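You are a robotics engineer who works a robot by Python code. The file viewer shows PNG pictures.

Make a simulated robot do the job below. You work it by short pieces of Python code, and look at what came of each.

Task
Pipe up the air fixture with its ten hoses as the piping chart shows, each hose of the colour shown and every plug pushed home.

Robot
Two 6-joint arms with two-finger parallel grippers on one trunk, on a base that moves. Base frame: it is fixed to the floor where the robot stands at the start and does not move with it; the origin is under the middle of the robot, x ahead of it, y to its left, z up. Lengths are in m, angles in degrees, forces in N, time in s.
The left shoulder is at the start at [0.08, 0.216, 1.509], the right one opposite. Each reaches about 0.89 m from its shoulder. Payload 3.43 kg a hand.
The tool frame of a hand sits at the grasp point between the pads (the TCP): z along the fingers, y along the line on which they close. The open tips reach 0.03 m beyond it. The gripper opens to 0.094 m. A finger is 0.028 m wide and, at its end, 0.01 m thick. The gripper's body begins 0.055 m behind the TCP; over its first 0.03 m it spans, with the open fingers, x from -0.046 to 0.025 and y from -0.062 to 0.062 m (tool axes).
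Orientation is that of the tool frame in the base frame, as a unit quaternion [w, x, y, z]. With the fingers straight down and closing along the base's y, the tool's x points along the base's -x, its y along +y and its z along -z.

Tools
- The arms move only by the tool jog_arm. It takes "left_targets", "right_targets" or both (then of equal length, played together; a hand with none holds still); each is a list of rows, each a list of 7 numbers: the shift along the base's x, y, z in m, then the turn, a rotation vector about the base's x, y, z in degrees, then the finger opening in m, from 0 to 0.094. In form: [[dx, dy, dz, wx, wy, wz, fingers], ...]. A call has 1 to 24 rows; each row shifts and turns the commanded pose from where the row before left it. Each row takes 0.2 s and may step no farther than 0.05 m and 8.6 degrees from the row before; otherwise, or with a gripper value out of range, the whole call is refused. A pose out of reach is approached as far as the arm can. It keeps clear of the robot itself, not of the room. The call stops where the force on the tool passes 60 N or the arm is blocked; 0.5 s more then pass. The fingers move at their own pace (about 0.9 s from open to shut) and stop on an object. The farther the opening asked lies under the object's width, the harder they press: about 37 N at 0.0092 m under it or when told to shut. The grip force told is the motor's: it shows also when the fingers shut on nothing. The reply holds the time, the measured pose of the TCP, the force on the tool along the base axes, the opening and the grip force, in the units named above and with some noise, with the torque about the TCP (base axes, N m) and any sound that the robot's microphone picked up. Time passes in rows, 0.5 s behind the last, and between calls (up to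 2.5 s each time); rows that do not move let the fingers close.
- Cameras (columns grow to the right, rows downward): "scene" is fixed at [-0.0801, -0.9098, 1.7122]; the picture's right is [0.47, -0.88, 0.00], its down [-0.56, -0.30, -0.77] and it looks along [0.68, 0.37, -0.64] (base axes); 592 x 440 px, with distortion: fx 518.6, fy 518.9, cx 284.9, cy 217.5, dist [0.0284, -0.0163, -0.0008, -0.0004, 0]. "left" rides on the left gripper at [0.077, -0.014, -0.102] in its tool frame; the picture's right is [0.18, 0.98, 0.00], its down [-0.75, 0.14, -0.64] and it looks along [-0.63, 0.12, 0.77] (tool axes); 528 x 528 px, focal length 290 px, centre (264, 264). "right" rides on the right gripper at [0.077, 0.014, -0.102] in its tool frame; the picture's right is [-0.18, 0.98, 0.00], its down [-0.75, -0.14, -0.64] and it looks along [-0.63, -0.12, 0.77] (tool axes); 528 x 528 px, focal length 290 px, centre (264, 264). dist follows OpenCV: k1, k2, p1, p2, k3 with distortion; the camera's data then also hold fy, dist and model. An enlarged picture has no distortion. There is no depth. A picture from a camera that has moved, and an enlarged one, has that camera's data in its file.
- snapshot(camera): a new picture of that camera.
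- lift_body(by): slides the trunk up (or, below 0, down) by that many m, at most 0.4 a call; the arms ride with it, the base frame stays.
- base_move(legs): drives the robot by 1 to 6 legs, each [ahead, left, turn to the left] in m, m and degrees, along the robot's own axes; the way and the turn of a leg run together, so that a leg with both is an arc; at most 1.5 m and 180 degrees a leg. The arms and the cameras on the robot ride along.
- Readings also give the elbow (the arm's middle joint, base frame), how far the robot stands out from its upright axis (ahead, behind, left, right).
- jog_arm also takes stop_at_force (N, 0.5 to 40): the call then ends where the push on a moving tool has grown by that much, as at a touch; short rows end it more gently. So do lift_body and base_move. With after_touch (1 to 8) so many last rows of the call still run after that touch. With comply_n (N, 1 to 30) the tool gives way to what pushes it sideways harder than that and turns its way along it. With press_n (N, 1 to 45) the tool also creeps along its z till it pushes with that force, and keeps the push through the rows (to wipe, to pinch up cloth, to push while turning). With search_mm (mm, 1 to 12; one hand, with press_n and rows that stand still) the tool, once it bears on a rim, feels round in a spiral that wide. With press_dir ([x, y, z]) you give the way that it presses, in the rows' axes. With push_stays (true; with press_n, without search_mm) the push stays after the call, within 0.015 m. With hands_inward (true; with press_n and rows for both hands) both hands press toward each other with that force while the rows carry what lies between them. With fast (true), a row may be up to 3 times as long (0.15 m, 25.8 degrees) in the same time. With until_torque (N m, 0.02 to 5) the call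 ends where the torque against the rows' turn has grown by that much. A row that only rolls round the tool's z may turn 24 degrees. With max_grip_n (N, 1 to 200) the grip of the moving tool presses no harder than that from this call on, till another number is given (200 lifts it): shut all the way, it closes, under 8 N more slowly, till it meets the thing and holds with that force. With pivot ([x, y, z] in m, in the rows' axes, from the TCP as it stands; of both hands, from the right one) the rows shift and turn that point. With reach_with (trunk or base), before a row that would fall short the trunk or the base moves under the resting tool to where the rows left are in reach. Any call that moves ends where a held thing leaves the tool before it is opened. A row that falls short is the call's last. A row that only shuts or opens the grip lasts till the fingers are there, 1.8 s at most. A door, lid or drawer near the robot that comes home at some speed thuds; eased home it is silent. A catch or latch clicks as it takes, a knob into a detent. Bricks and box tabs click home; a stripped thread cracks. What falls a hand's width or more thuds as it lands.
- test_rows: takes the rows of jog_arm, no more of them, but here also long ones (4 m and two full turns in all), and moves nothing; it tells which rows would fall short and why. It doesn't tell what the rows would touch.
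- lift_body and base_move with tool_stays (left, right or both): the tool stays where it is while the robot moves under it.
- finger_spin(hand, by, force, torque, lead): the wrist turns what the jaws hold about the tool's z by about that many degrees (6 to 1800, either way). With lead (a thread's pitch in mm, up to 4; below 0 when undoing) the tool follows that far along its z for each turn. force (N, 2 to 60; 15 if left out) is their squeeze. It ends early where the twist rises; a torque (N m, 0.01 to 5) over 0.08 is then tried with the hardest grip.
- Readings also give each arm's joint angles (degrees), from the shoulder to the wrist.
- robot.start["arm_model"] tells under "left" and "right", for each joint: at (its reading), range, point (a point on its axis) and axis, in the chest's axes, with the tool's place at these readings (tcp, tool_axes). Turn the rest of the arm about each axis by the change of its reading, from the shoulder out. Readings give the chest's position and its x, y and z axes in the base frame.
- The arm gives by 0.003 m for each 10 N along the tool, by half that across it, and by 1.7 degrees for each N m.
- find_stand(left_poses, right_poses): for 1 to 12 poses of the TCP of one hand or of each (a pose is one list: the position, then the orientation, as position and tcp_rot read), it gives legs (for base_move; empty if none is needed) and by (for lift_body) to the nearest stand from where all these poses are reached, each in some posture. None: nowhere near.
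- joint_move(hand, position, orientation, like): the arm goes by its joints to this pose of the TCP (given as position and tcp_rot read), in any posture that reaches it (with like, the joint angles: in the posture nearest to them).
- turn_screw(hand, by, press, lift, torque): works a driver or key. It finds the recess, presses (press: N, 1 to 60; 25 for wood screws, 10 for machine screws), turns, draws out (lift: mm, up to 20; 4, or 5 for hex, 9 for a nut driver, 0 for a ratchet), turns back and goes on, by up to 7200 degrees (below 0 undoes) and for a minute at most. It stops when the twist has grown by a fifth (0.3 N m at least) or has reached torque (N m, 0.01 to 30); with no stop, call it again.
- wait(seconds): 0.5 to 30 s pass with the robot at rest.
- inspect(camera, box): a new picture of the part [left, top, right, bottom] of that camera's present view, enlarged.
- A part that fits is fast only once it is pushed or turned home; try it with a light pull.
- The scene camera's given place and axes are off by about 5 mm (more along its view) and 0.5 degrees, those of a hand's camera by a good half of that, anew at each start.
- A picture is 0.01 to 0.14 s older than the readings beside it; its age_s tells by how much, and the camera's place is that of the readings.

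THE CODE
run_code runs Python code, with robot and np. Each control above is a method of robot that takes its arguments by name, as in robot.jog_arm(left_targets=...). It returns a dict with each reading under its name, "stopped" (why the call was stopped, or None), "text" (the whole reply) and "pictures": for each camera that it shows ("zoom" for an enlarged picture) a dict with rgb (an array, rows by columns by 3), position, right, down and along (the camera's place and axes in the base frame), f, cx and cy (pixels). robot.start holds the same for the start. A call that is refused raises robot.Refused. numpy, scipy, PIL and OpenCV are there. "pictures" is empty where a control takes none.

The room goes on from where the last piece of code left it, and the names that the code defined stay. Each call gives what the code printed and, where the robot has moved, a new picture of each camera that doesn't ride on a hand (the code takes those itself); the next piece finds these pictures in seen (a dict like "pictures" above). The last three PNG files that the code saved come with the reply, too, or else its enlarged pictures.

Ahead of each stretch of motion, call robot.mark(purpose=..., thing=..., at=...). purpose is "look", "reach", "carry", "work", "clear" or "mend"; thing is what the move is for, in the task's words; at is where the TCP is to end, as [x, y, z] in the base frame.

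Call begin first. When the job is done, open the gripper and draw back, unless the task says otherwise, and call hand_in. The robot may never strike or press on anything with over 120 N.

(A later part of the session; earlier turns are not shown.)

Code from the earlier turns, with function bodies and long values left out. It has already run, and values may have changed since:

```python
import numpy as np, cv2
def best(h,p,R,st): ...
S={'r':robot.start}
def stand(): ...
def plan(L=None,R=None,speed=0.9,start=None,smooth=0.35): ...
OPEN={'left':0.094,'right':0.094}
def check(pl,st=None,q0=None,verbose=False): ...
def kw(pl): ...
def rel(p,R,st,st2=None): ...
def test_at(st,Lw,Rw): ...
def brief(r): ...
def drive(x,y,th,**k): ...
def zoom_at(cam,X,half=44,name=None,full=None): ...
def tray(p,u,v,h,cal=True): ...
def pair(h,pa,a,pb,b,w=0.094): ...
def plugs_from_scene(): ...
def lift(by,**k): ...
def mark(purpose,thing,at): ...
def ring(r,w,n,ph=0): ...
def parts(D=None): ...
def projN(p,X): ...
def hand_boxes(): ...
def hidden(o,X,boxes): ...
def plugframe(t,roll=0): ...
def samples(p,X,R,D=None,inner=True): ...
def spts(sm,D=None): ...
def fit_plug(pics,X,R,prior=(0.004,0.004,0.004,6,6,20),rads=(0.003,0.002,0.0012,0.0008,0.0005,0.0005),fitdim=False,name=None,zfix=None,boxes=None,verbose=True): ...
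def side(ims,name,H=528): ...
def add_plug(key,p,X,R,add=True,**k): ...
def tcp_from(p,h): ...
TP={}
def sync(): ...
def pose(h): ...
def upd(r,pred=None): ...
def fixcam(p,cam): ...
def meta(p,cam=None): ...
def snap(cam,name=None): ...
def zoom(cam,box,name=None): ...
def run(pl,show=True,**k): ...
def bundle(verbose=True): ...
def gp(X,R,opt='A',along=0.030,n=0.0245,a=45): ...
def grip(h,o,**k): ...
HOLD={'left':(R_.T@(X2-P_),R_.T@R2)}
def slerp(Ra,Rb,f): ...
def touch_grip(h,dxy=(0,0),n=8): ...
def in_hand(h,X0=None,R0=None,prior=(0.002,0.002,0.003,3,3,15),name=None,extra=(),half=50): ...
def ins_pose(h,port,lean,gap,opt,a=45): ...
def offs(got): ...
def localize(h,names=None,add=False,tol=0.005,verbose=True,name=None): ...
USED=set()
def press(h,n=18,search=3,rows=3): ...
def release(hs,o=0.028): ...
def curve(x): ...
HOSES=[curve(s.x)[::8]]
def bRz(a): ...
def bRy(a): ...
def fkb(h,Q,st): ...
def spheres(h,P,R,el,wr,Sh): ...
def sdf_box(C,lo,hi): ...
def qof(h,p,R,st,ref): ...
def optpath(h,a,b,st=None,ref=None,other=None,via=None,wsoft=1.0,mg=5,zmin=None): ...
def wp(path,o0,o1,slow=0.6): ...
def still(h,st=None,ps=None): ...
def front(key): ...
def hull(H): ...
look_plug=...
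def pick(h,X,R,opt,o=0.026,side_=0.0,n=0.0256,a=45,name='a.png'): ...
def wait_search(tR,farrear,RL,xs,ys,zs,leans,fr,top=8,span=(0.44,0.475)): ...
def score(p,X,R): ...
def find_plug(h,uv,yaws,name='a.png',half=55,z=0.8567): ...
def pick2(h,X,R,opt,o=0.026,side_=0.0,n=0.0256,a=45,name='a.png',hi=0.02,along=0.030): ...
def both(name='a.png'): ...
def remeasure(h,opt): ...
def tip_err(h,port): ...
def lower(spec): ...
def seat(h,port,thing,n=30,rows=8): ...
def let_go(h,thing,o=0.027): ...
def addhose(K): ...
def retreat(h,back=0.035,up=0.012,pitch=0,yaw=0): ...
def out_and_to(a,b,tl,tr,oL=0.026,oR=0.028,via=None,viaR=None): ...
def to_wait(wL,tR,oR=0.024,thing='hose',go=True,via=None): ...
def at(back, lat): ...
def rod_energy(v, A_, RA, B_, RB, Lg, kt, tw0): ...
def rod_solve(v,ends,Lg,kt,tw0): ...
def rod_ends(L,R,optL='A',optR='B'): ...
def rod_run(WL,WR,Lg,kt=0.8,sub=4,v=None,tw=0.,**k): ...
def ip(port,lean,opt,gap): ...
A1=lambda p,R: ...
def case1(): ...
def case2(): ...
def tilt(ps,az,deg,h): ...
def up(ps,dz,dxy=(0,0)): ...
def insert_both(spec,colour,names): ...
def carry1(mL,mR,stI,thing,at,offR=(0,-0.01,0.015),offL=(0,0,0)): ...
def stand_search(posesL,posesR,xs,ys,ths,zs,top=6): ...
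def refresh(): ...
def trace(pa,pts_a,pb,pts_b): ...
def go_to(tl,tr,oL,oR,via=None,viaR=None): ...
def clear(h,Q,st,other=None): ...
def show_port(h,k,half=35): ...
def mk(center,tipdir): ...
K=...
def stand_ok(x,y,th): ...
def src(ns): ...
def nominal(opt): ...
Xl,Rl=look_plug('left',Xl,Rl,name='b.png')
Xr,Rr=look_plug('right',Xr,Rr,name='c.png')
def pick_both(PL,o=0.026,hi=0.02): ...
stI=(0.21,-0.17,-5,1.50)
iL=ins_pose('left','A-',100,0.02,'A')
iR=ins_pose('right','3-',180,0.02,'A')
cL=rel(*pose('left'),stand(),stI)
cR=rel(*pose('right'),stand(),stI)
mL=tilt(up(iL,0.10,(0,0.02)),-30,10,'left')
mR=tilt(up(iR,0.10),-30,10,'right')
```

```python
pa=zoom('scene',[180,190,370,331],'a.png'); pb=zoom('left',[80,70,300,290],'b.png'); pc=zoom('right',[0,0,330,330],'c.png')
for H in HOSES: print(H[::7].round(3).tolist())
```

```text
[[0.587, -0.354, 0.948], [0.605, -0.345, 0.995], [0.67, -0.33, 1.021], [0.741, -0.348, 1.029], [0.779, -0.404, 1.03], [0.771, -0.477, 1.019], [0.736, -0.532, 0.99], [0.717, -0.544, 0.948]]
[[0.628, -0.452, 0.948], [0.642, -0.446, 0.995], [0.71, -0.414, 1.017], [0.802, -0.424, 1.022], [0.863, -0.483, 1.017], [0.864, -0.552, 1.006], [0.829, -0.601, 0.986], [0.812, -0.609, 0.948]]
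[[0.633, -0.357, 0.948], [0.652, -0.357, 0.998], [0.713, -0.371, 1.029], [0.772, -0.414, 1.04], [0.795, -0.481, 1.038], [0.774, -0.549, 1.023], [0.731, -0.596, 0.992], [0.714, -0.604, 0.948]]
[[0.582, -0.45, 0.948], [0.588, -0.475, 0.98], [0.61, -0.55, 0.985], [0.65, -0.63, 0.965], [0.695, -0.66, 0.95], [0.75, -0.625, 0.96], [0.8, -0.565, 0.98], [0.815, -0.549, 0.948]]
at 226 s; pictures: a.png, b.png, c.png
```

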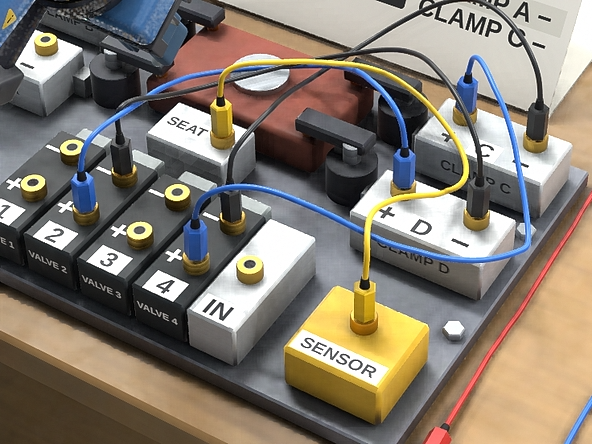

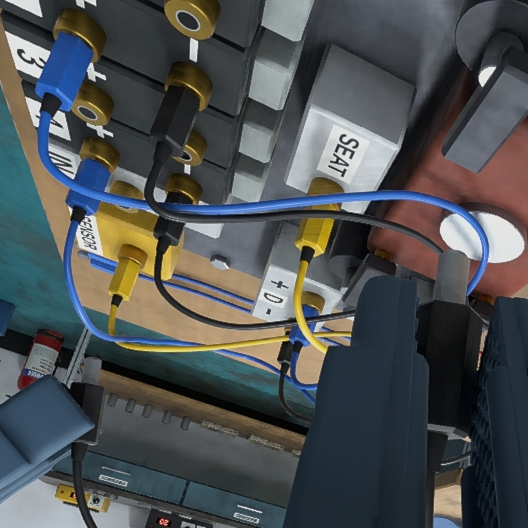

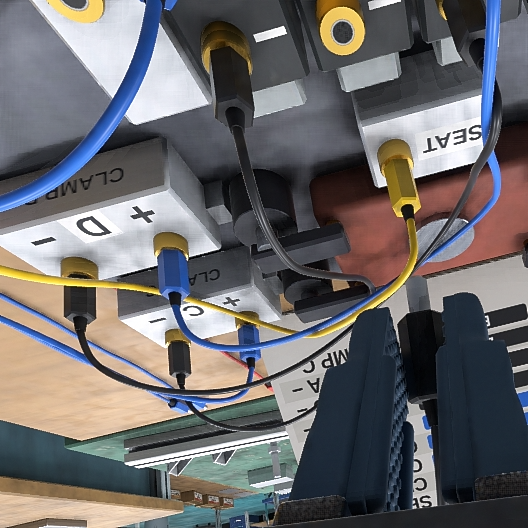

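```python
print('2+ blue'); t2p=trace(pa,[(80,160),(92,135),(120,110),(160,87),(200,73)],pb,[(47,115),(44,150),(58,175),(100,196),(160,207),(230,209),(310,201),(390,195),(450,206),(484,240),(474,282)])
print('2- black'); t2m=trace(pa,[(118,120),(128,102),(165,93),(205,86),(260,70)],pb,[(160,160),(149,190),(162,211),(220,219),(290,214),(350,216),(400,229),(442,253)])
print('4+ blue'); t4p=trace(pa,[(193,212),(205,191),(240,187),(290,203),(340,225),(400,249),(460,260),(520,252)],pb,[(75,222),(67,260),(77,305),(100,334),(140,342),(210,350),(250,358),(290,378),(315,388)])
print('4- black'); t4m=trace(pa,[(232,170),(240,135),(275,100),(320,73)],pb,[(162,250),(159,280),(175,310),(210,324),(260,326),(350,314)])
print('yellow'); ty=trace(pa,[(220,90),(232,65),(280,62),(340,67),(400,93),(440,135),(465,180),(440,193),(385,201),(367,230)],pc,[(411,215),(414,250),(395,285),(350,322),(310,335),(270,326),(220,312),(170,295),(100,283),(0,271)])
```

```text
2+ blue
(80, 160) [ 0.5904 -0.3525  0.9527] 0.0001
(92, 135) [ 0.6013 -0.3571  0.9696] 0.0001
(120, 110) [ 0.6354 -0.3574  0.9674] 0.0001
(160, 87) [ 0.6975 -0.3495  0.9414] 0.0001
(200, 73) [ 0.7519 -0.3498  0.9168] 0.0001
2- black
(118, 120) [ 0.6342 -0.3557  0.9584] 0.0
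(128, 102) [ 0.6464 -0.3569  0.9666] 0.0001
(165, 93) [ 0.6873 -0.3608  0.9471] 0.0001
(205, 86) [ 0.7291 -0.369   0.9273] 0.0001
(260, 70) [ 0.7736 -0.3905  0.9178] 0.0019
4+ blue
(193, 212) [ 0.5846 -0.4496  0.951 ] 0.0
(205, 191) [ 0.5873 -0.4585  0.9719] 0.0001
(240, 187) [ 0.5914 -0.4838  0.9833] 0.0002
(290, 203) [ 0.5947 -0.5199  0.9821] 0.0001
(340, 225) [ 0.5982 -0.5553  0.9756] 0.0001
(400, 249) [ 0.6083 -0.5942  0.9629] 0.0001
(460, 260) [ 0.6322 -0.6271  0.9472] 0.0002
(520, 252) [ 0.674  -0.6538  0.9308] 0.0
4- black
(232, 170) [ 0.631  -0.4527  0.9538] 0.0001
(240, 135) [ 0.6447 -0.452   0.9754] 0.0001
(275, 100) [ 0.698  -0.4494  0.9671] 0.0001
(320, 73) [ 0.7467 -0.4542  0.9492] 0.0098
yellow
(220, 90) [ 0.6205 -0.4532  1.0335] 0.0001
(232, 65) [ 0.7009 -0.4123  0.9835] 0.0
(280, 62) [ 0.7501 -0.4239  0.9566] 0.0
(340, 67) [ 0.7475 -0.4763  0.9732] 0.0
(400, 93) [ 0.9973 -0.4098  0.7429] 0.0
(440, 135) [ 0.7672 -0.5505  0.9225] 0.0002
(465, 180) [ 0.7424 -0.5829  0.9115] 0.0002
(440, 193) [ 0.7017 -0.5808  0.9308] 0.0001
(385, 201) [ 0.6404 -0.5671  0.9671] 0.0001
(367, 230) [ 0.6281 -0.5638  0.9634] 0.0107
at 226 s; pictures: none, as the robot has not moved
```

```python
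def hover(spec,thing,hi=0.06):
    P={h:ins_pose(h,s[0],s[1],0.02,s[2]) for h,s in spec.items()}
    pl=plan(**{h[0].upper():[up(P[h],hi*0.6)+(0,0.7),P[h]+(0,0.45)] for h in P}); check(pl); t=robot.test_rows(**kw(pl))['text']
    if 'every row' not in t: print(t); return
    mark('carry',thing,P['left'][0]); r=run(pl)
    if r['stopped']: return
    vis=[]
    for h,s in spec.items(): remeasure(h,s[2]); vis+=S['vis']+[show_port(h,s[0])]
    side(vis,'c.png',H=400); both(); zoom('scene',[110,140,400,355],'b.png')
spec={'left':('A-',100,'A'),'right':('3-',180,'A')}
hover(spec,'black hose')
```

```text
left 4 rows; margins [16, 24, 31, 36, 39] max jump 8 end q [ -8.   8.   0.  85.  42. -76. -72.]
right 4 rows; margins [13, 17, 22, 26, 30] max jump 12 end q [  1. -26.   0. 117.   6. -47.  -8.]
arm gap [0.27, 0.26, 0.25, 0.25, 0.25]
t 227.4 stopped None stand [ 0.21  -0.166 -4.939  1.497]
   left [0.7291, -0.1903, 0.9749] F [-0.3, -0.6, 0.1] T [0.01, -0.01, -0.04] w 0.0144 g 37.0
   right [0.6047, -0.4063, 0.9736] F [-0.1, -0.2, -0.1] T [-0.03, -0.02, 0.05] w 0.0144 g 36.8
  > left joints allow a turn about the tool's z of: [100.0, -240.0]
  > right joints allow a turn about the tool's z of: [180.0, -160.0]
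  > stops so far: 1, the hardest at 66 N
   est left [ 0.7289 -0.1894  0.9742] err [-1.1 -1.3 -0.3] [ 0.08  0.02 -0.07]
   est right [ 0.605  -0.4058  0.9742] err [-0.3 -0.7 -0.6] [-0.02 -0.04  0.04]
localize left [-0.6 -0.4  0.5] [ 0.05 -0.04 -0.  ] {'A+': 0.8, 'B-': 0.6, '1+': 0.4, '1-': 0.1}
fit [ 0.7327 -0.2145  0.9446] axis [ 0.001  0.013 -1.   ] shift(plug axes) [-0.   0.1  0.1] [-0.6 -0.1  0. ] sd [0.06 0.32 0.11] [0.8 0.2 0.9] inl [(122, 0.87)] 
in tool left [ 0.0034 -0.0001  0.0391] axis [ 0.714 -0.002  0.7  ] u [ 0.01 -1.   -0.01]
localize right [-1.3 -0.6 -0.3] [-0.02  0.03  0.05] {'A-': 0.1, '3-': 0.3}
fit [ 0.6289 -0.4061  0.9435] axis [-0.016  0.005 -1.   ] shift(plug axes) [-0.1  0.2  0.1] [-0.9 -0.4 -0. ] sd [0.06 0.32 0.11] [0.8 0.3 0.9] inl [(119, 0.89)] 
in tool right [ 0.0033 -0.0002  0.0394] axis [ 0.711 -0.009  0.703] u [-0.01 -1.   -0.01]
at 227 s; pictures: scene, c.png, a.png, b.png
```

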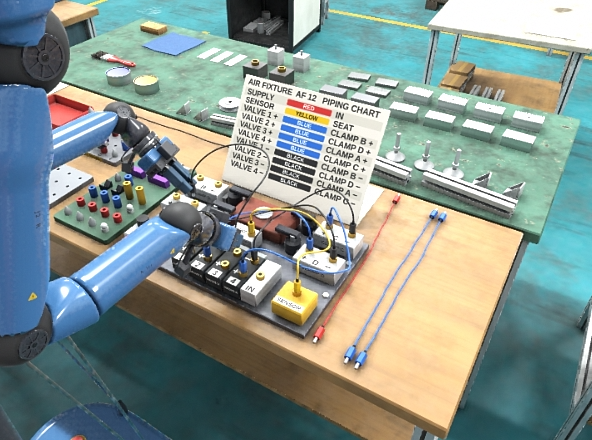

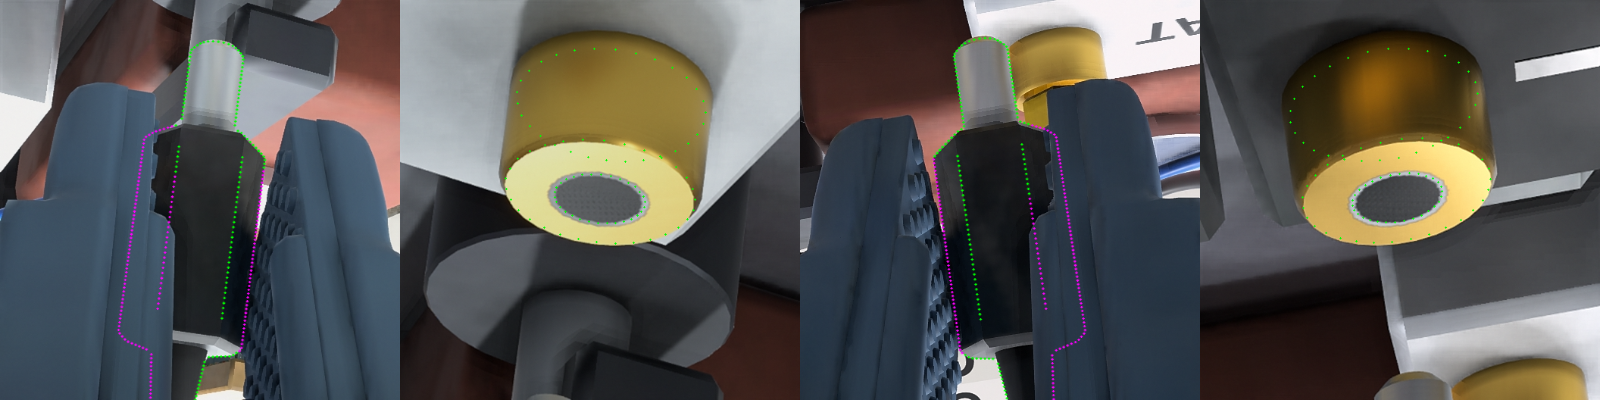

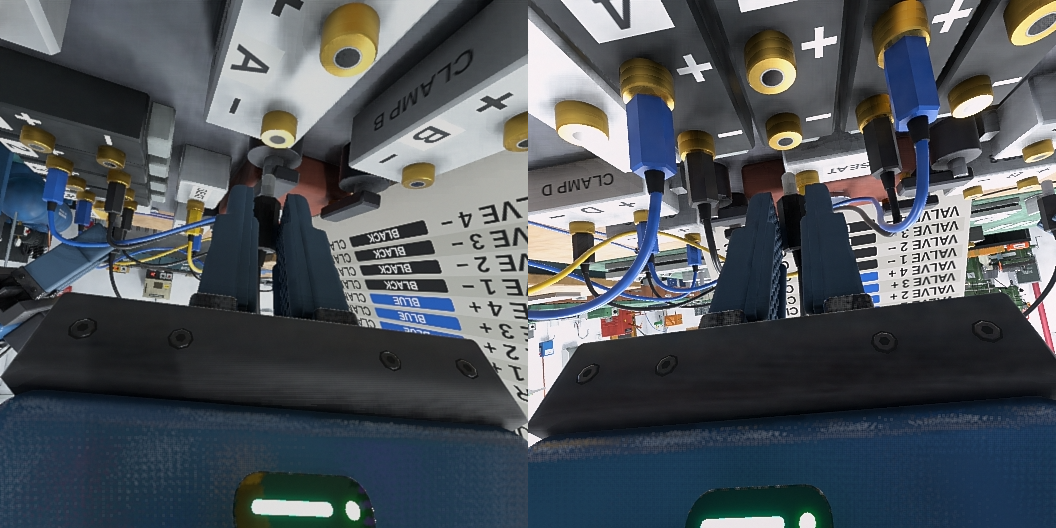

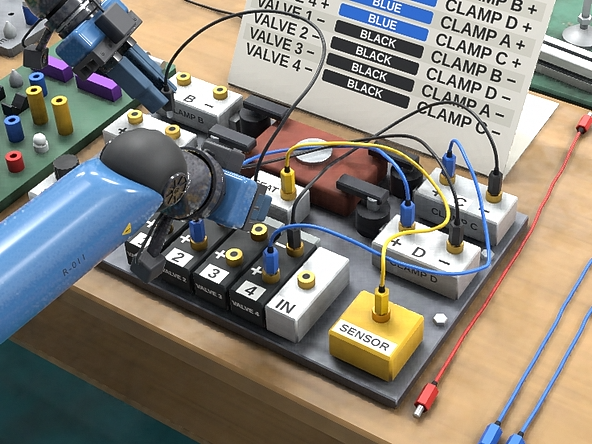

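```python
ok=insert_both(spec,'black',{'left':'CLAMP A -','right':'VALVE 3 -'}); print(ok,USED); both(); zoom('scene',[110,140,400,355],'b.png')
```

```text
t 228.2 stopped None stand [ 0.21  -0.167 -4.939  1.497]
   left [0.7312, -0.1885, 0.9572] F [0.7, 0.3, 0.1] T [0.03, 0.0, 0.0] w 0.0144 g 37.0
   right [0.6063, -0.4055, 0.9563] F [-0.3, -0.3, 0.2] T [0.01, -0.02, 0.02] w 0.0144 g 37.1
  > left joints allow a turn about the tool's z of: [90.0, -240.0]
  > right joints allow a turn about the tool's z of: [180.0, -160.0]
  > stops so far: 1, the hardest at 66 N
   est left [ 0.7303 -0.1879  0.9564] err [ 0.3 -0.1  0.1] [ 0.03  0.08 -0.02]
   est right [ 0.6053 -0.405   0.9567] err [0.3 0.1 0.2] [0.02 0.07 0.02]
localize left [-0.3 -0.5  0.2] [0.01 0.02 0.05] {'A+': 0.5, 'B-': 0.4}
tip err [-0.  -0.6  2.2]
t 231.5 stopped None stand [ 0.205 -0.168 -4.934  1.498]
   left [0.7291, -0.1871, 0.9409] F [-6.2, -1.0, 30.5] T [-0.68, 0.07, -0.19] w 0.0145 g 36.7
   right [0.6026, -0.4049, 0.9597] F [1.0, 0.1, -0.5] T [0.0, 0.03, 0.0] w 0.0144 g 36.1
  > left joints allow a turn about the tool's z of: [90.0, -250.0]
  > heard: snap
  > stops so far: 1, the hardest at 66 N
front-port [-0.6 -0.7 -1. ] SNAP
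t 232.6 stopped None stand [ 0.209 -0.168 -4.928  1.497]
   left [0.7289, -0.1851, 0.9385] F [0.7, -0.5, -0.2] T [0.02, -0.02, -0.03] w 0.0274 g 0.1
   right [0.6053, -0.4049, 0.9582] F [-1.2, 1.0, -0.6] T [0.0, 0.0, -0.02] w 0.0144 g 36.8
  > left joints allow a turn about the tool's z of: [90.0, -250.0]
  > stops so far: 1, the hardest at 66 N
localize right [-1.7  0.1 -0.7] [-0.  0.  0.] {'3+': 0.5}
tip err [-0.8  0.5  2.8]
t 234.8 stopped None stand [ 0.207 -0.166 -4.934  1.497]
   left [0.7273, -0.1836, 0.9394] F [-0.4, 0.3, 0.6] T [0.01, 0.04, -0.01] w 0.0274 g 0.1
   right [0.6066, -0.4052, 0.9411] F [-4.2, -0.3, 29.6] T [-0.03, -0.51, 0.02] w 0.0144 g 36.9
  > right joints allow a turn about the tool's z of: [180.0, -160.0]
  > heard: snap
  > stops so far: 1, the hardest at 66 N
front-port [ 3.   0.1 -0.4] SNAP
t 235.9 stopped None stand [ 0.21  -0.168 -4.945  1.498]
   left [0.7291, -0.1851, 0.9394] F [0.0, -0.3, 0.6] T [0.02, 0.03, -0.02] w 0.0274 g 0.0
   right [0.6025, -0.405, 0.9387] F [-0.5, -0.3, -0.4] T [0.01, 0.01, -0.02] w 0.0275 g 0.1
  > right joints allow a turn about the tool's z of: [180.0, -160.0]
  > stops so far: 1, the hardest at 66 N
True {'2+', 'C-', '2-', '4+', 'D-', 'C+', 'SEAT', 'A-', 'D+', 'SENSOR', '4-', '3-'}
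at 236 s; pictures: scene, a.png, b.png
```

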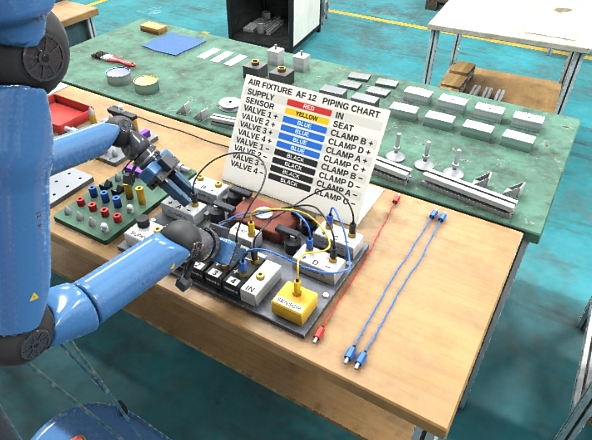

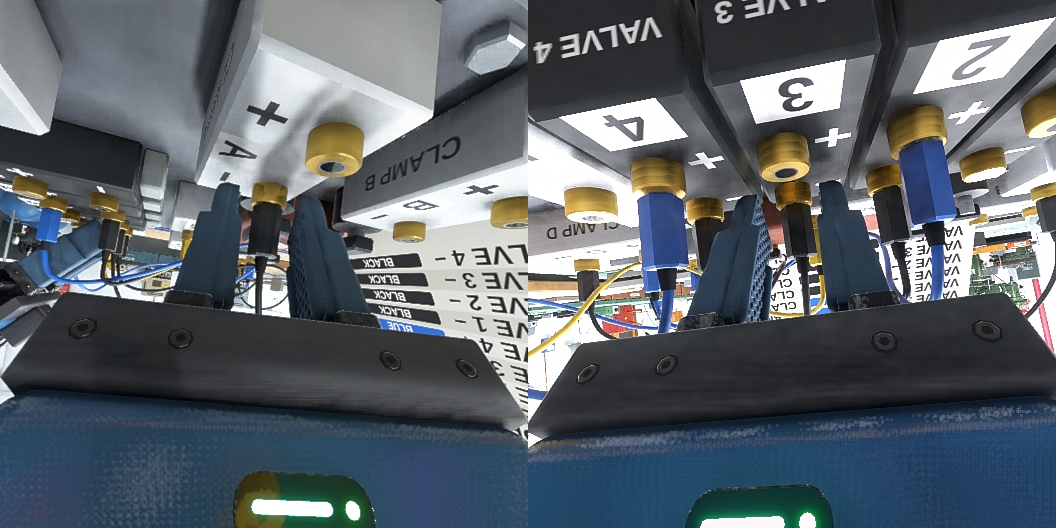

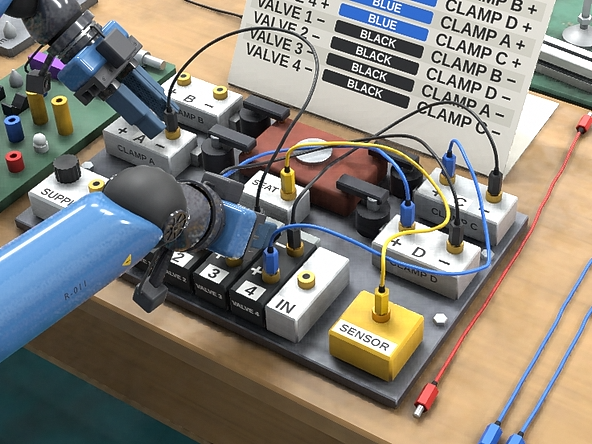

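```python
gl=gp(*K['k4l'],'A',n=0.0256); gr=gp(*K['k4r'],'A',n=0.0256)
o=stand_search([gl,up(gl,0.035)],[gr,up(gr,0.035)],[0.37,0.39,0.40],np.arange(0.06,0.22,0.02),[-5,0,5],np.arange(1.2,1.34,0.015),top=8)
pL,RL=pose('left'); pR,RR=pose('right')
a=retreat('left',0.045,0.012); b=retreat('right',0.04,0.02)
a2=(a[0]+[0,0.02,0.10],slerp(a[1],gl[1],0.15)); b2=(b[0]+[-0.005,0,0.115],slerp(b[1],gr[1],0.0))
pl=plan(L=[a+(0.027,0.6),a2+(0.027,)],R=[b+(0.027,0.6),b2+(0.027,)]); check(pl); print(robot.test_rows(**kw(pl))['text']); print(a[0],a2[0],b[0],b2[0])
```

```text
10.4 [ 0.4   0.18 -5.    1.26] [15. 10. 11. 12.]
10.0 [ 0.4   0.2  -5.    1.26] [15. 10. 13. 13.]
9.9 [ 0.39   0.2   -5.     1.245] [15. 10. 10. 13.]
9.5 [ 0.4    0.14  -5.     1.245] [14. 10. 10.  9.]
9.3 [ 0.4    0.16  -5.     1.245] [13.  9. 13. 10.]
9.2 [ 0.39  0.16 -5.    1.23] [13.  9.  9. 10.]
9.1 [0.4   0.14  0.    1.275] [ 9. 17. 14.  9.]
9.0 [0.4   0.12  0.    1.275] [12. 17. 13.  9.]
left 5 rows; margins [43, 39, 34, 28, 20, 12] max jump 8 end q [  -5.   10.    0.  106.   31. -103.  -62.]
right 5 rows; margins [38, 32, 26, 19, 12, 5] max jump 8 end q [  1. -31.   0. 142.   5. -65.  -6.]
arm gap [0.25, 0.27, 0.29, 0.3, 0.31, 0.31]
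every row is in reach
[ 0.72301565 -0.15306345  0.98246956] [ 0.72301565 -0.13306345  1.08246956] [ 0.57418828 -0.40516146  0.98699007] [ 0.56918828 -0.40516146  1.10199007]
at 236 s; pictures: scene
```

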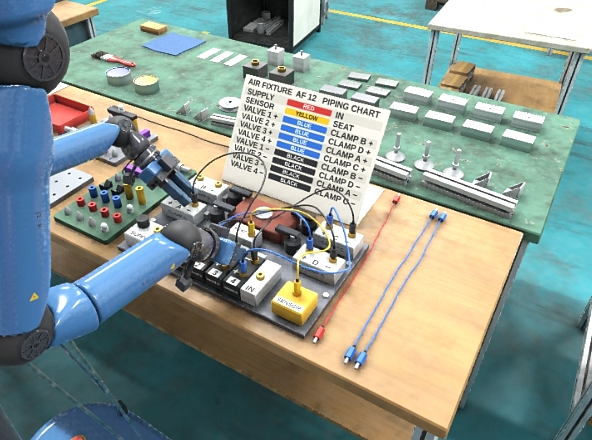

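```python
mark('clear','black hose',a2[0]); r=run(pl); both()
if not r['stopped']:
    mark('reach','black hose',gl[0]); r=drive(0.395,0.16,-3); zoom('scene',[110,140,400,355],'b.png')
    st4=stand()[:3]+(1.255,); print([round(float(best(h,*up(g,dz),st4)),1) for h,g in(('left',gl),('right',gr)) for dz in(0,0.035)])
    tl=rel(*up(gl,0.035),st4); tr=rel(*up(gr,0.035),st4); pl=go_to(tl,tr,0.028,0.028)
```

```text
t 237.4 stopped None stand [ 0.211 -0.168 -4.934  1.497]
   left [0.7227, -0.1332, 1.084] F [0.5, 1.3, 0.8] T [-0.01, -0.02, -0.03] w 0.0274 g 0.2
   right [0.5691, -0.4072, 1.1007] F [0.7, -0.2, 0.2] T [0.0, -0.01, 0.01] w 0.0275 g 0.0
  > left joints allow a turn about the tool's z of: [110.0, -230.0]
  > right joints allow a turn about the tool's z of: [180.0, -160.0]
  > stops so far: 1, the hardest at 66 N
   est left [ 0.7231 -0.1328  1.0828] err [0.1 0.3 0.3] [-0.   -0.02  0.11]
   est right [ 0.5696 -0.4065  1.1019] err [ 0.4 -1.4 -0.1] [ 0.01  0.08 -0.06]
t 240.0 stopped None stand [ 0.39   0.156 -3.17   1.497]
   left [0.904, 0.2083, 1.0846] F [-0.5, 0.8, 0.8] T [0.01, -0.02, 0.01] w 0.0274 g 0.1
   right [0.7573, -0.0703, 1.1009] F [0.1, 0.5, 0.2] T [-0.04, -0.01, -0.02] w 0.0275 g 0.1
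  > stops so far: 1, the hardest at 66 N
[14.4, 13.4, 7.2, 11.8]
right clear: hard 0.035 soft 0.196 trunk 0.042 other 1.000 mid [[0.82, -0.07, 1.1], [0.88, -0.08, 1.1], [0.93, -0.08, 1.1], [0.99, -0.09, 1.12], [1.03, -0.09, 1.14]]
left clear: hard 0.104 soft 0.540 trunk 0.106 other 0.093 mid [[0.95, 0.24, 1.08], [0.99, 0.26, 1.09], [1.02, 0.29, 1.1], [1.05, 0.32, 1.12], [1.08, 0.35, 1.14]]
left 16 rows; margins [12, 10, 8, 7, 6, 5, 5, 5, 5, 5, 6, 7, 8, 10, 11, 12, 13] max jump 5 end q [  -9.   51.    0.   46.  -45. -102.  -89.]
right 16 rows; margins [5, 8, 11, 15, 20, 15, 12, 9, 7, 6, 5, 5, 6, 7, 9, 10, 12] max jump 9 end q [ -14.   54.    0.   41.  -45. -103.  -84.]
arm gap [0.31, 0.32, 0.33, 0.34, 0.35, 0.36, 0.35, 0.33, 0.31, 0.29, 0.27, 0.25, 0.24, 0.22, 0.21, 0.2, 0.19]
every row is in reach
[[ 0.904  0.208  1.084  0.758 -0.07   1.102]
 [ 0.937  0.23   1.084  0.805 -0.073  1.097]
 [ 0.969  0.252  1.088  0.852 -0.077  1.097]
 [ 0.999  0.275  1.093  0.899 -0.08   1.1  ]
 [ 1.026  0.298  1.103  0.943 -0.084  1.106]
 [ 1.05   0.321  1.116  0.985 -0.086  1.117]
 [ 1.071  0.345  1.131  1.023 -0.089  1.13 ]
 [ 1.089  0.368  1.147  1.054 -0.092  1.146]
 [ 1.101  0.384  1.159  1.073 -0.095  1.159]]
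at 240 s; pictures: scene, a.png, b.png
```

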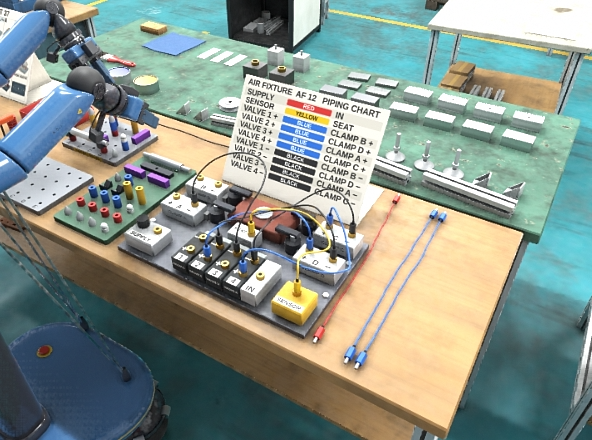

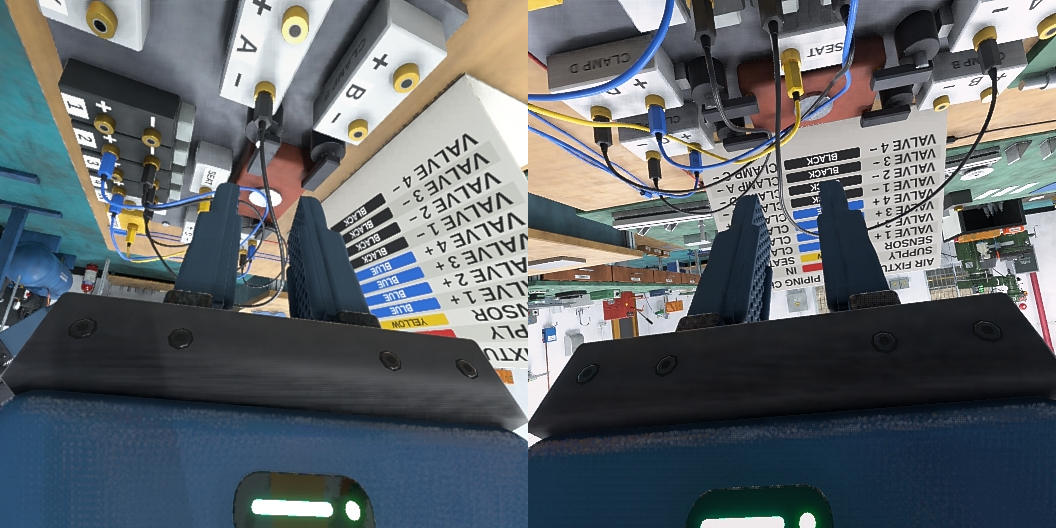

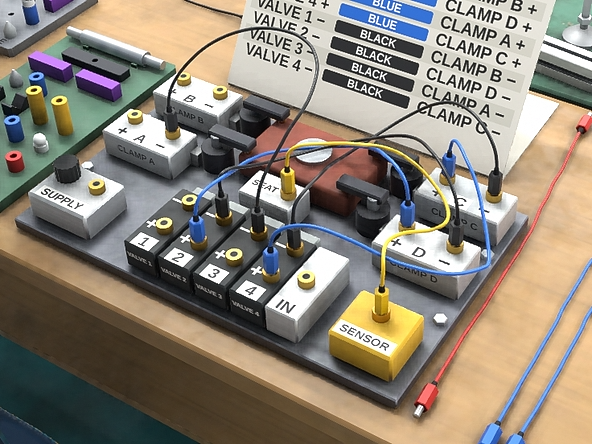

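```python
pl=go_to(tl,tr,0.028,0.028,viaR=[(0.65,(0.975,-0.06,1.125),0.01)])
if S['ok']:
    r=run(pl); both('a.png')
    Xl,Rl=look_plug('left',*K['k4l'],name='b.png',half=44,prior=(0.008,0.004,0.008,1,8,10),rads=(0.008,0.005,0.003,0.002,0.0012,0.0008))
    Xr,Rr=look_plug('right',*K['k4r'],name='c.png',half=44)
```

```text
right clear: hard 0.050 soft 0.196 trunk 0.042 other 1.000 mid [[0.82, -0.07, 1.1], [0.88, -0.06, 1.11], [0.93, -0.06, 1.12], [0.99, -0.06, 1.13], [1.04, -0.08, 1.14]]
left clear: hard 0.104 soft 0.540 trunk 0.106 other 0.093 mid [[0.95, 0.24, 1.08], [0.99, 0.26, 1.09], [1.02, 0.29, 1.1], [1.05, 0.32, 1.12], [1.08, 0.35, 1.14]]
left 16 rows; margins [12, 10, 8, 7, 6, 5, 5, 5, 5, 5, 6, 7, 8, 10, 11, 12, 13] max jump 5 end q [  -9.   51.    0.   46.  -45. -102.  -89.]
right 16 rows; margins [5, 8, 10, 14, 19, 15, 12, 9, 7, 5, 5, 5, 6, 7, 9, 10, 12] max jump 9 end q [ -14.   54.    0.   41.  -45. -103.  -84.]
arm gap [0.31, 0.32, 0.33, 0.33, 0.34, 0.34, 0.33, 0.31, 0.29, 0.27, 0.25, 0.23, 0.22, 0.21, 0.2, 0.19, 0.19]
every row is in reach
[[ 0.904  0.208  1.084  0.758 -0.07   1.102]
 [ 0.937  0.23   1.084  0.806 -0.068  1.1  ]
 [ 0.97   0.253  1.088  0.853 -0.065  1.104]
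 [ 1.     0.275  1.093  0.9   -0.061  1.11 ]
 [ 1.027  0.299  1.103  0.946 -0.059  1.118]
 [ 1.051  0.322  1.116  0.988 -0.063  1.128]
 [ 1.072  0.345  1.132  1.025 -0.073  1.137]
 [ 1.089  0.368  1.147  1.056 -0.085  1.148]
 [ 1.101  0.384  1.159  1.073 -0.095  1.159]]
t 244.4 stopped None stand [ 0.394  0.161 -3.159  1.497]
   left [1.102, 0.3857, 1.1586] F [0.3, 0.3, -0.4] T [-0.01, -0.02, -0.03] w 0.0274 g 0.0
   right [1.0744, -0.0918, 1.1581] F [0.6, 0.2, 0.1] T [-0.03, -0.01, 0.02] w 0.0275 g 0.2
  > left joints allow a turn about the tool's z of: [80.0, -260.0]
  > right joints allow a turn about the tool's z of: [250.0, -80.0]
  > stops so far: 1, the hardest at 66 N
   est left [1.1018 0.3866 1.158 ] err [ 0.6  2.9 -0.9] [0.14 0.15 0.09]
   est right [ 1.0743 -0.093   1.1585] err [ 1.1  1.5 -0.4] [-0.01 -0.07  0.  ]
fit [1.1038 0.4111 0.8567] axis [0.021 1.    0.002] shift(plug axes) [-1.3 -0.  -2.5] [-0.1  1.7  2.8] sd [0.13 0.05 0.22] [1.  0.5 2.2] inl [(94, 0.79)] 
fit [ 1.07   -0.1247  0.8567] axis [-0.06  -0.998 -0.012] shift(plug axes) [-1.3  0.   0.3] [-0.   0.  -0.5] sd [0.17 0.05 0.26] [0.5 0.6 1.8] inl [(86, 0.66)]
at 244 s; pictures: scene, a.png, b.png, c.png
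```

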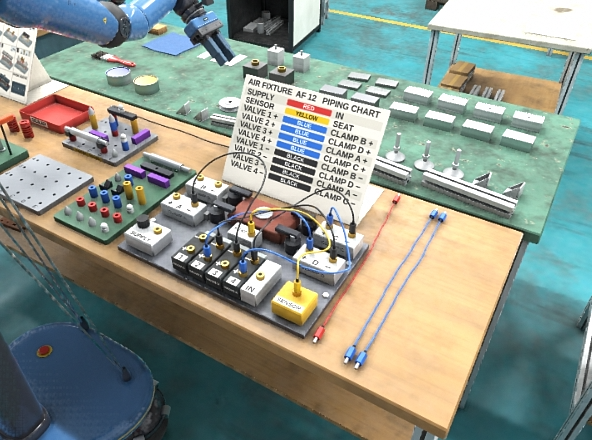

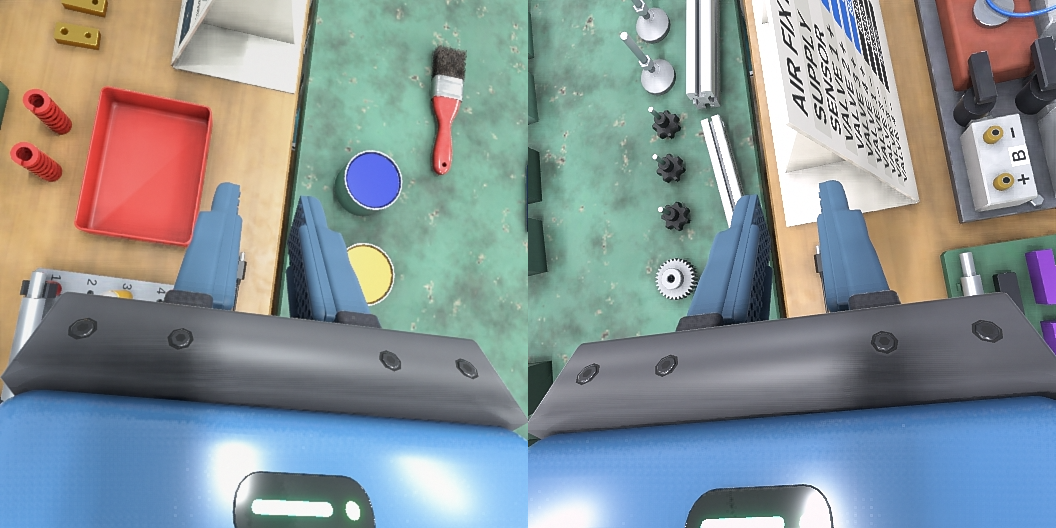

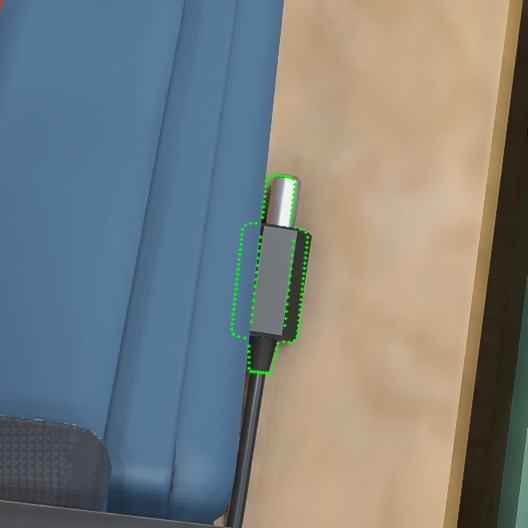

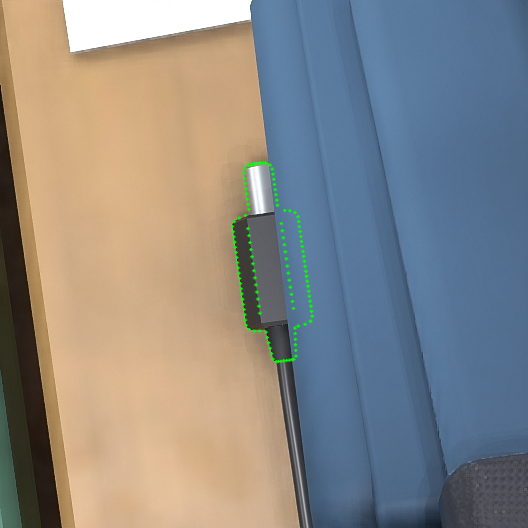

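```python
r=lift(1.258-stand()[3]); both('b.png')
if not r['stopped']:
    Xl,Rl=look_plug('left',Xl,Rl,name=None); vis=S['vis']; Xr,Rr=look_plug('right',Xr,Rr,name=None); side(vis+S['vis'],'c.png'); print(pose('left')[0],pose('right')[0])
```

```text
t 247.8 stopped None stand [ 0.394  0.161 -3.159  1.259]
   left [1.1029, 0.3851, 0.9194] F [0.3, -0.4, -0.3] T [-0.01, 0.01, -0.01] w 0.0274 g 0.2
   right [1.0751, -0.092, 0.9209] F [0.0, 0.0, 0.4] T [0.03, -0.03, 0.0] w 0.0275 g 0.1
  > stops so far: 1, the hardest at 66 N
fit [1.1053 0.4104 0.8567] axis [0.064 0.998 0.003] shift(plug axes) [-1.5  0.1 -0.7] [-0.1 -2.5 -2.6] sd [0.04 0.05 0.08] [0.5 0.1 0.6] inl [(231, 0.86)] 
fit [ 1.0704 -0.1236  0.8567] axis [-0.065 -0.998 -0.011] shift(plug axes) [ 0.3 -0.  -1.1] [-0.  -0.3  0.5] sd [0.04 0.05 0.09] [0.5 0.2 0.6] inl [(236, 0.79)] 
[1.10216667 0.38586891 0.91904593] [ 1.07454344 -0.09201794  0.92130057]
at 248 s; pictures: scene, b.png, c.png
```

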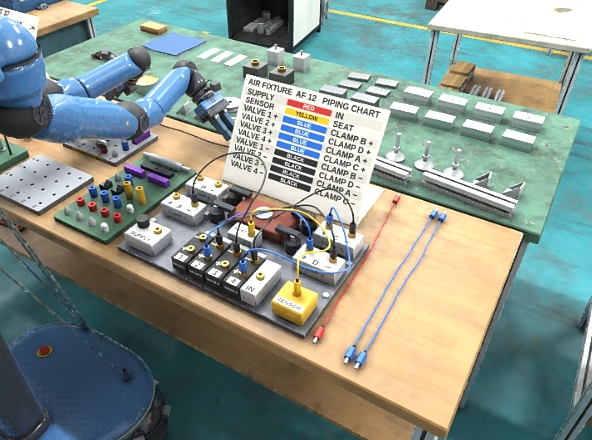

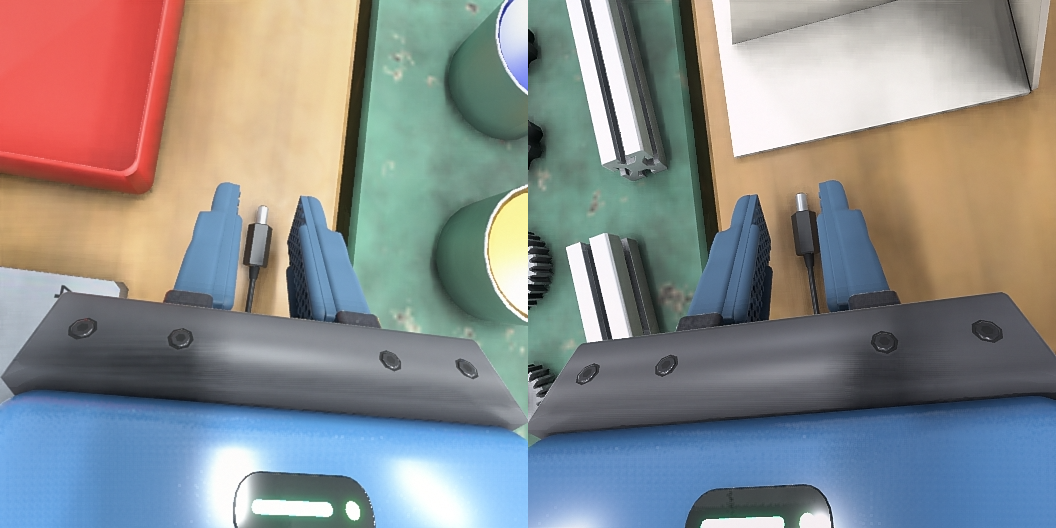

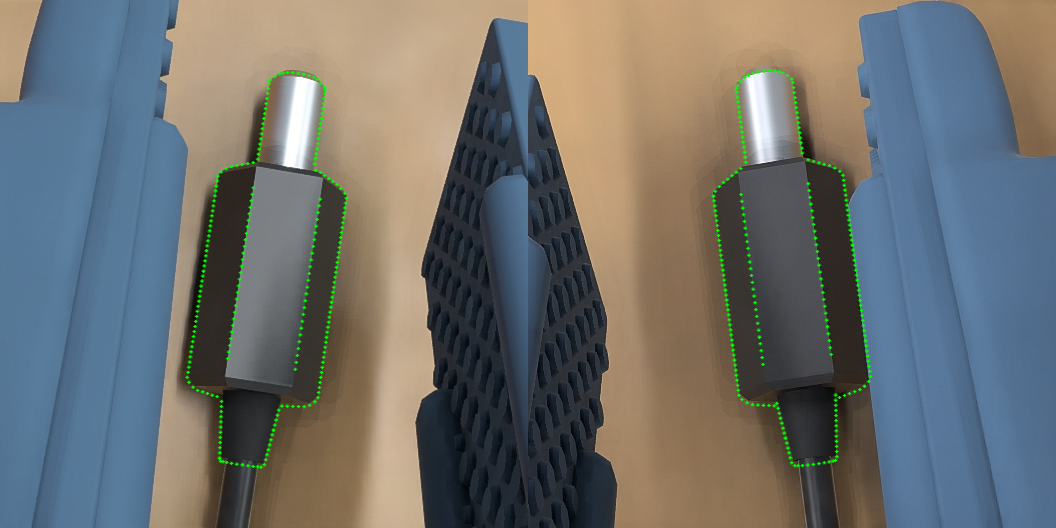

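```python
ok=pick_both({'left':(Xl,Rl),'right':(Xr,Rr)})
if ok:
    iL=ins_pose('left','B-',100,0.02,'A'); iR=ins_pose('right','1-',180,0.02,'A')
    o=stand_search([up(iL,-0.032),up(iL,0.12)],[up(iR,-0.032),up(iR,0.12)],[0.2,0.23,0.26,0.3],np.arange(-0.25,0.01,0.05),[-10,-5,0],[1.45,1.5],top=8)
```

```text
t 248.9 stopped None stand [ 0.394  0.161 -3.153  1.259]
   left [1.1033, 0.3807, 0.8833] F [-0.1, 0.0, 0.4] T [0.04, 0.0, 0.0] w 0.0266 g 0.1
   right [1.071, -0.0938, 0.8811] F [-1.2, 0.1, 1.5] T [-0.02, 0.03, 0.02] w 0.0258 g 0.4
  > left joints allow a turn about the tool's z of: [80.0, -250.0]
  > right joints allow a turn about the tool's z of: [250.0, -90.0]
  > stops so far: 1, the hardest at 66 N
   est left [1.1034 0.3805 0.8824] err [-0.   0.1  0.1] [-0.14 -0.07 -0.03]
   est right [ 1.0719 -0.0938  0.8819] err [-0.5 -0.1 -0.3] [-0.03 -0.02  0.08]
fit [1.105  0.4104 0.8561] axis [ 0.065  0.998 -0.004] shift(plug axes) [ 0.3 -0.6  0. ] [ 0.4 -0.  -0.3] sd [0.04 0.33 0.1 ] [0.8 0.1 0.5] inl [(261, 0.95)] 
fit [ 1.0691 -0.1244  0.8579] axis [-0.065 -0.998 -0.019] shift(plug axes) [-1.2  1.2  0.9] [  0.4   0.  -11.1] sd [0.05 0.46 0.16] [0.8 0.2 0.7] inl [(200, 0.7)] 
t 249.9 stopped None stand [ 0.394  0.161 -3.159  1.259]
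   left [1.1031, 0.3804, 0.8828] F [-0.6, 0.1, -0.5] T [0.01, 0.0, -0.01] w 0.0144 g 36.4
   right [1.0711, -0.0939, 0.8811] F [-0.1, 0.4, 0.5] T [0.01, -0.03, 0.04] w 0.0147 g 36.9
  > left joints allow a turn about the tool's z of: [80.0, -250.0]
  > right joints allow a turn about the tool's z of: [250.0, -90.0]
  > stops so far: 1, the hardest at 66 N
fit [1.1052 0.4112 0.8562] axis [0.053 0.999 0.006] shift(plug axes) [0.1 0.1 0.8] [-0.2  0.7  0.6] sd [0.06 0.4  0.13] [1.  0.2 0.8] inl [(127, 0.94)] 
in tool left [ 0.0035 -0.0002  0.0403] axis [ 0.714 -0.012  0.7  ] u [ 0.   -1.   -0.02]
fit [ 1.0683 -0.1245  0.858 ] axis [-0.102 -0.995 -0.008] shift(plug axes) [-1.5  0.1  0.1] [-0.  -2.1 -7.3] sd [0.06 0.42 0.14] [1.2 0.3 0.8] inl [(139, 0.66)] 
in tool right [0.0049 0.0015 0.0386] axis [0.7   0.039 0.713] u [-0.06 -0.99  0.12]
19.9 [ 0.2  -0.25 -5.    1.5 ] [24. 22. 46. 20.]
19.8 [  0.2   -0.25 -10.     1.5 ] [31. 20. 48. 23.]
18.6 [  0.2  -0.2 -10.    1.5] [30. 24. 45. 19.]
18.1 [  0.23  -0.25 -10.     1.5 ] [38. 18. 45. 19.]
16.8 [ 0.23 -0.25 -5.    1.5 ] [35. 20. 43. 17.]
16.2 [  0.26  -0.25 -10.     1.5 ] [36. 17. 42. 16.]
16.0 [ 0.2 -0.2 -5.   1.5] [23. 26. 42. 16.]
15.9 [  0.2   -0.15 -10.     1.5 ] [27. 28. 42. 16.]
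at 250 s; pictures: scene, a.png
```

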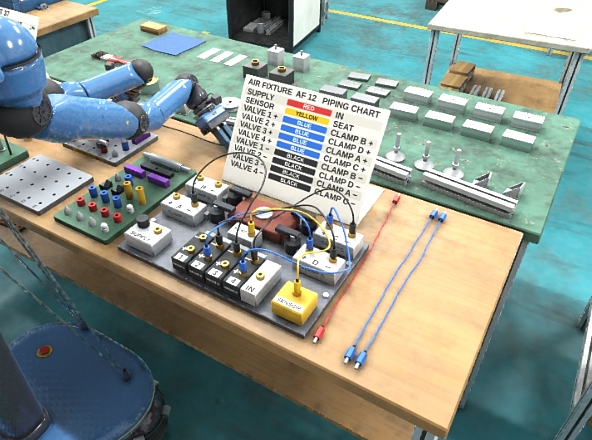

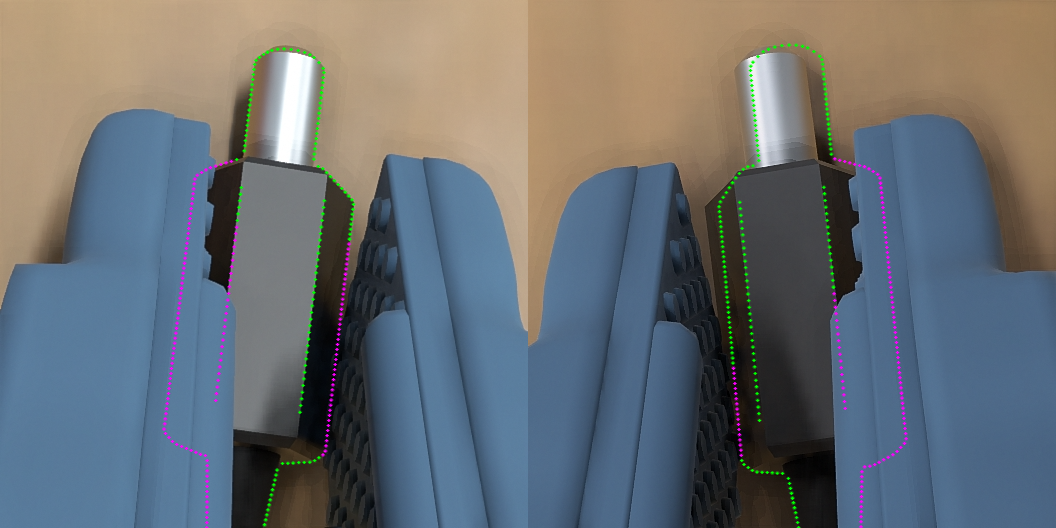

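```python
HOLD['right']=(np.array([0.003,-0.0002,0.0392]),nominal('A')[1]); in_hand('right',prior=(0.002,0.0004,0.002,1,2,15),name='a.png')
stI=(0.23,-0.19,-10,1.50); spec={'left':('B-',100,'A'),'right':('1-',172,'A')}
iL=ins_pose('left','B-',100,0.02,'A'); iR=ins_pose('right','1-',172,0.02,'A')
print([round(float(best(h,*up(p,dz),stI)),1) for h,p in(('left',iL),('right',iR)) for dz in(-0.032,0,0.12)])
cL=rel(*pose('left'),stand(),stI); cR=rel(*pose('right'),stand(),stI); print(cL[0],cR[0])
for tl_,az in((0,0),(10,-65),(20,-65)):
    mL=tilt(up(iL,0.12,(-0.02,0.03)),az,tl_,'left'); mR=tilt(up(iR,0.12,(-0.0,0.0)),az,tl_,'right')
    X,tw,v=rod_run([cL,mL],[cR,mR],0.1,sub=10,optL='A',optR='A'); print(tl_,round(tw,2),X[::max(1,len(X)//6)].round(3).tolist())
    X,tw,v=rod_run([mL,iL],[mR,iR],0.1,sub=4,v=v,tw=tw,optL='A',optR='A'); print('  end',round(tw,2),X[::max(1,len(X)//6)].round(3).tolist())
    print(best('left',*mL,stI),best('right',*mR,stI))
```

```text
fit [ 1.0696 -0.125   0.8562] axis [-0.07  -0.998 -0.004] shift(plug axes) [0.3 0.1 1.4] [-0.3  0.4 -0.1] sd [0.05 0.31 0.12] [0.7 0.2 0.8] inl [(141, 0.84)] 
in tool right [0.0039 0.0001 0.0402] axis [0.704 0.007 0.71 ] u [-0.    1.   -0.01]
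[39.4, 38.7, 23.2, 41.9, 35.7, 15.7]
[ 0.95993265 -0.05654685  1.12294037] [ 0.87205875 -0.52373146  1.12245542]
0 -0.25 [[0.812, -0.187, 1.101], [0.827, -0.213, 1.154], [0.845, -0.271, 1.17], [0.835, -0.332, 1.166], [0.788, -0.374, 1.163], [0.725, -0.375, 1.164], [0.67, -0.345, 1.156], [0.636, -0.313, 1.116]]
  end -0.51 [[0.832, -0.217, 0.981], [0.843, -0.245, 1.034], [0.852, -0.304, 1.051], [0.832, -0.363, 1.046], [0.779, -0.396, 1.042], [0.716, -0.387, 1.043], [0.666, -0.349, 1.036], [0.636, -0.313, 0.996]]
19.81355397385896 15.722741118173133
10 -0.35 [[0.814, -0.192, 1.1], [0.834, -0.229, 1.145], [0.852, -0.289, 1.146], [0.842, -0.349, 1.131], [0.795, -0.39, 1.126], [0.733, -0.393, 1.136], [0.679, -0.362, 1.142], [0.641, -0.322, 1.114]]
  end -0.51 [[0.832, -0.217, 0.981], [0.843, -0.245, 1.034], [0.852, -0.304, 1.051], [0.832, -0.363, 1.046], [0.779, -0.396, 1.041], [0.716, -0.386, 1.043], [0.666, -0.349, 1.036], [0.636, -0.313, 0.996]]
13.408496766612515 13.416201117767145
20 -0.45 [[0.817, -0.198, 1.099], [0.839, -0.242, 1.134], [0.856, -0.302, 1.125], [0.845, -0.36, 1.103], [0.798, -0.4, 1.096], [0.738, -0.405, 1.111], [0.684, -0.375, 1.128], [0.645, -0.331, 1.111]]
  end -0.51 [[0.832, -0.217, 0.981], [0.843, -0.245, 1.034], [0.852, -0.304, 1.051], [0.832, -0.364, 1.046], [0.779, -0.396, 1.041], [0.716, -0.387, 1.043], [0.666, -0.349, 1.036], [0.636, -0.313, 0.996]]
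7.138127373554994 12.586934327553479
at 250 s; pictures: a.png
```

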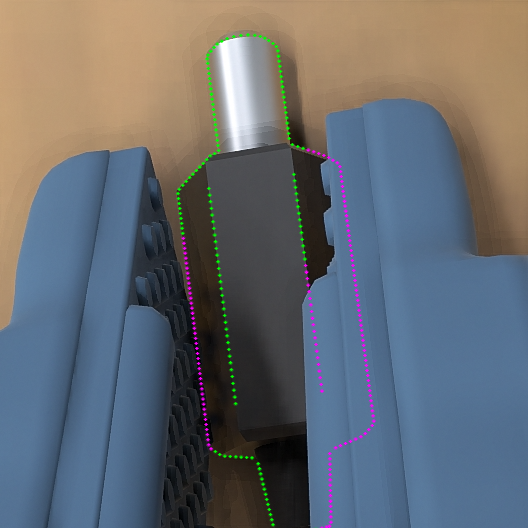

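```python
mL=tilt(up(iL,0.12,(-0.015,0.03)),-65,8,'left'); mR=tilt(up(iR,0.12),-65,8,'right')
t=test_at(stI,[mL,iL,up(iL,-0.032)],[mR,iR,up(iR,-0.032)]); print(t)
if 'every row' in t: carry1(mL,mR,stI,'black hose',iL[0],offR=(0,0.0,-0.02),offL=(0,0,-0.02))
```

```text
every row is in reach
t 253.3 stopped None stand [ 0.394  0.159 -3.159  1.497]
   left [1.1037, 0.3802, 1.1215] F [-0.7, -0.4, 0.2] T [-0.02, 0.0, 0.0] w 0.0144 g 36.6
   right [1.0732, -0.0946, 1.12] F [0.4, 0.8, -0.7] T [0.01, 0.02, -0.02] w 0.0147 g 36.8
  > stops so far: 1, the hardest at 66 N
left 16 rows; margins [16, 15, 13, 11, 10, 8, 8, 7, 7, 7, 7, 7, 8, 9, 11, 13, 15] max jump 7 end q [   4.   18.    0.   96.   37. -100.  -62.]
right 16 rows; margins [10, 11, 8, 5, 3, 1, 1, 1, 2, 4, 6, 9, 14, 18, 18, 15, 14] max jump 13 end q [-38. -16.   0. 133. -18. -80.  35.]
arm gap [0.19, 0.19, 0.2, 0.21, 0.23, 0.24, 0.25, 0.27, 0.28, 0.29, 0.3, 0.29, 0.28, 0.27, 0.26, 0.25, 0.25]
every row is in reach
t 260.6 stopped None stand [  0.23   -0.187 -10.219   1.499]
   left [0.8157, -0.1678, 1.0951] F [-0.1, 0.6, 0.2] T [0.0, 0.0, 0.0] w 0.0144 g 36.8
   right [0.6113, -0.3084, 1.0966] F [0.3, 1.0, 0.0] T [0.03, 0.0, -0.02] w 0.0146 g 37.1
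  > stops so far: 1, the hardest at 66 N
at 261 s; pictures: scene, a.png, b.png
```

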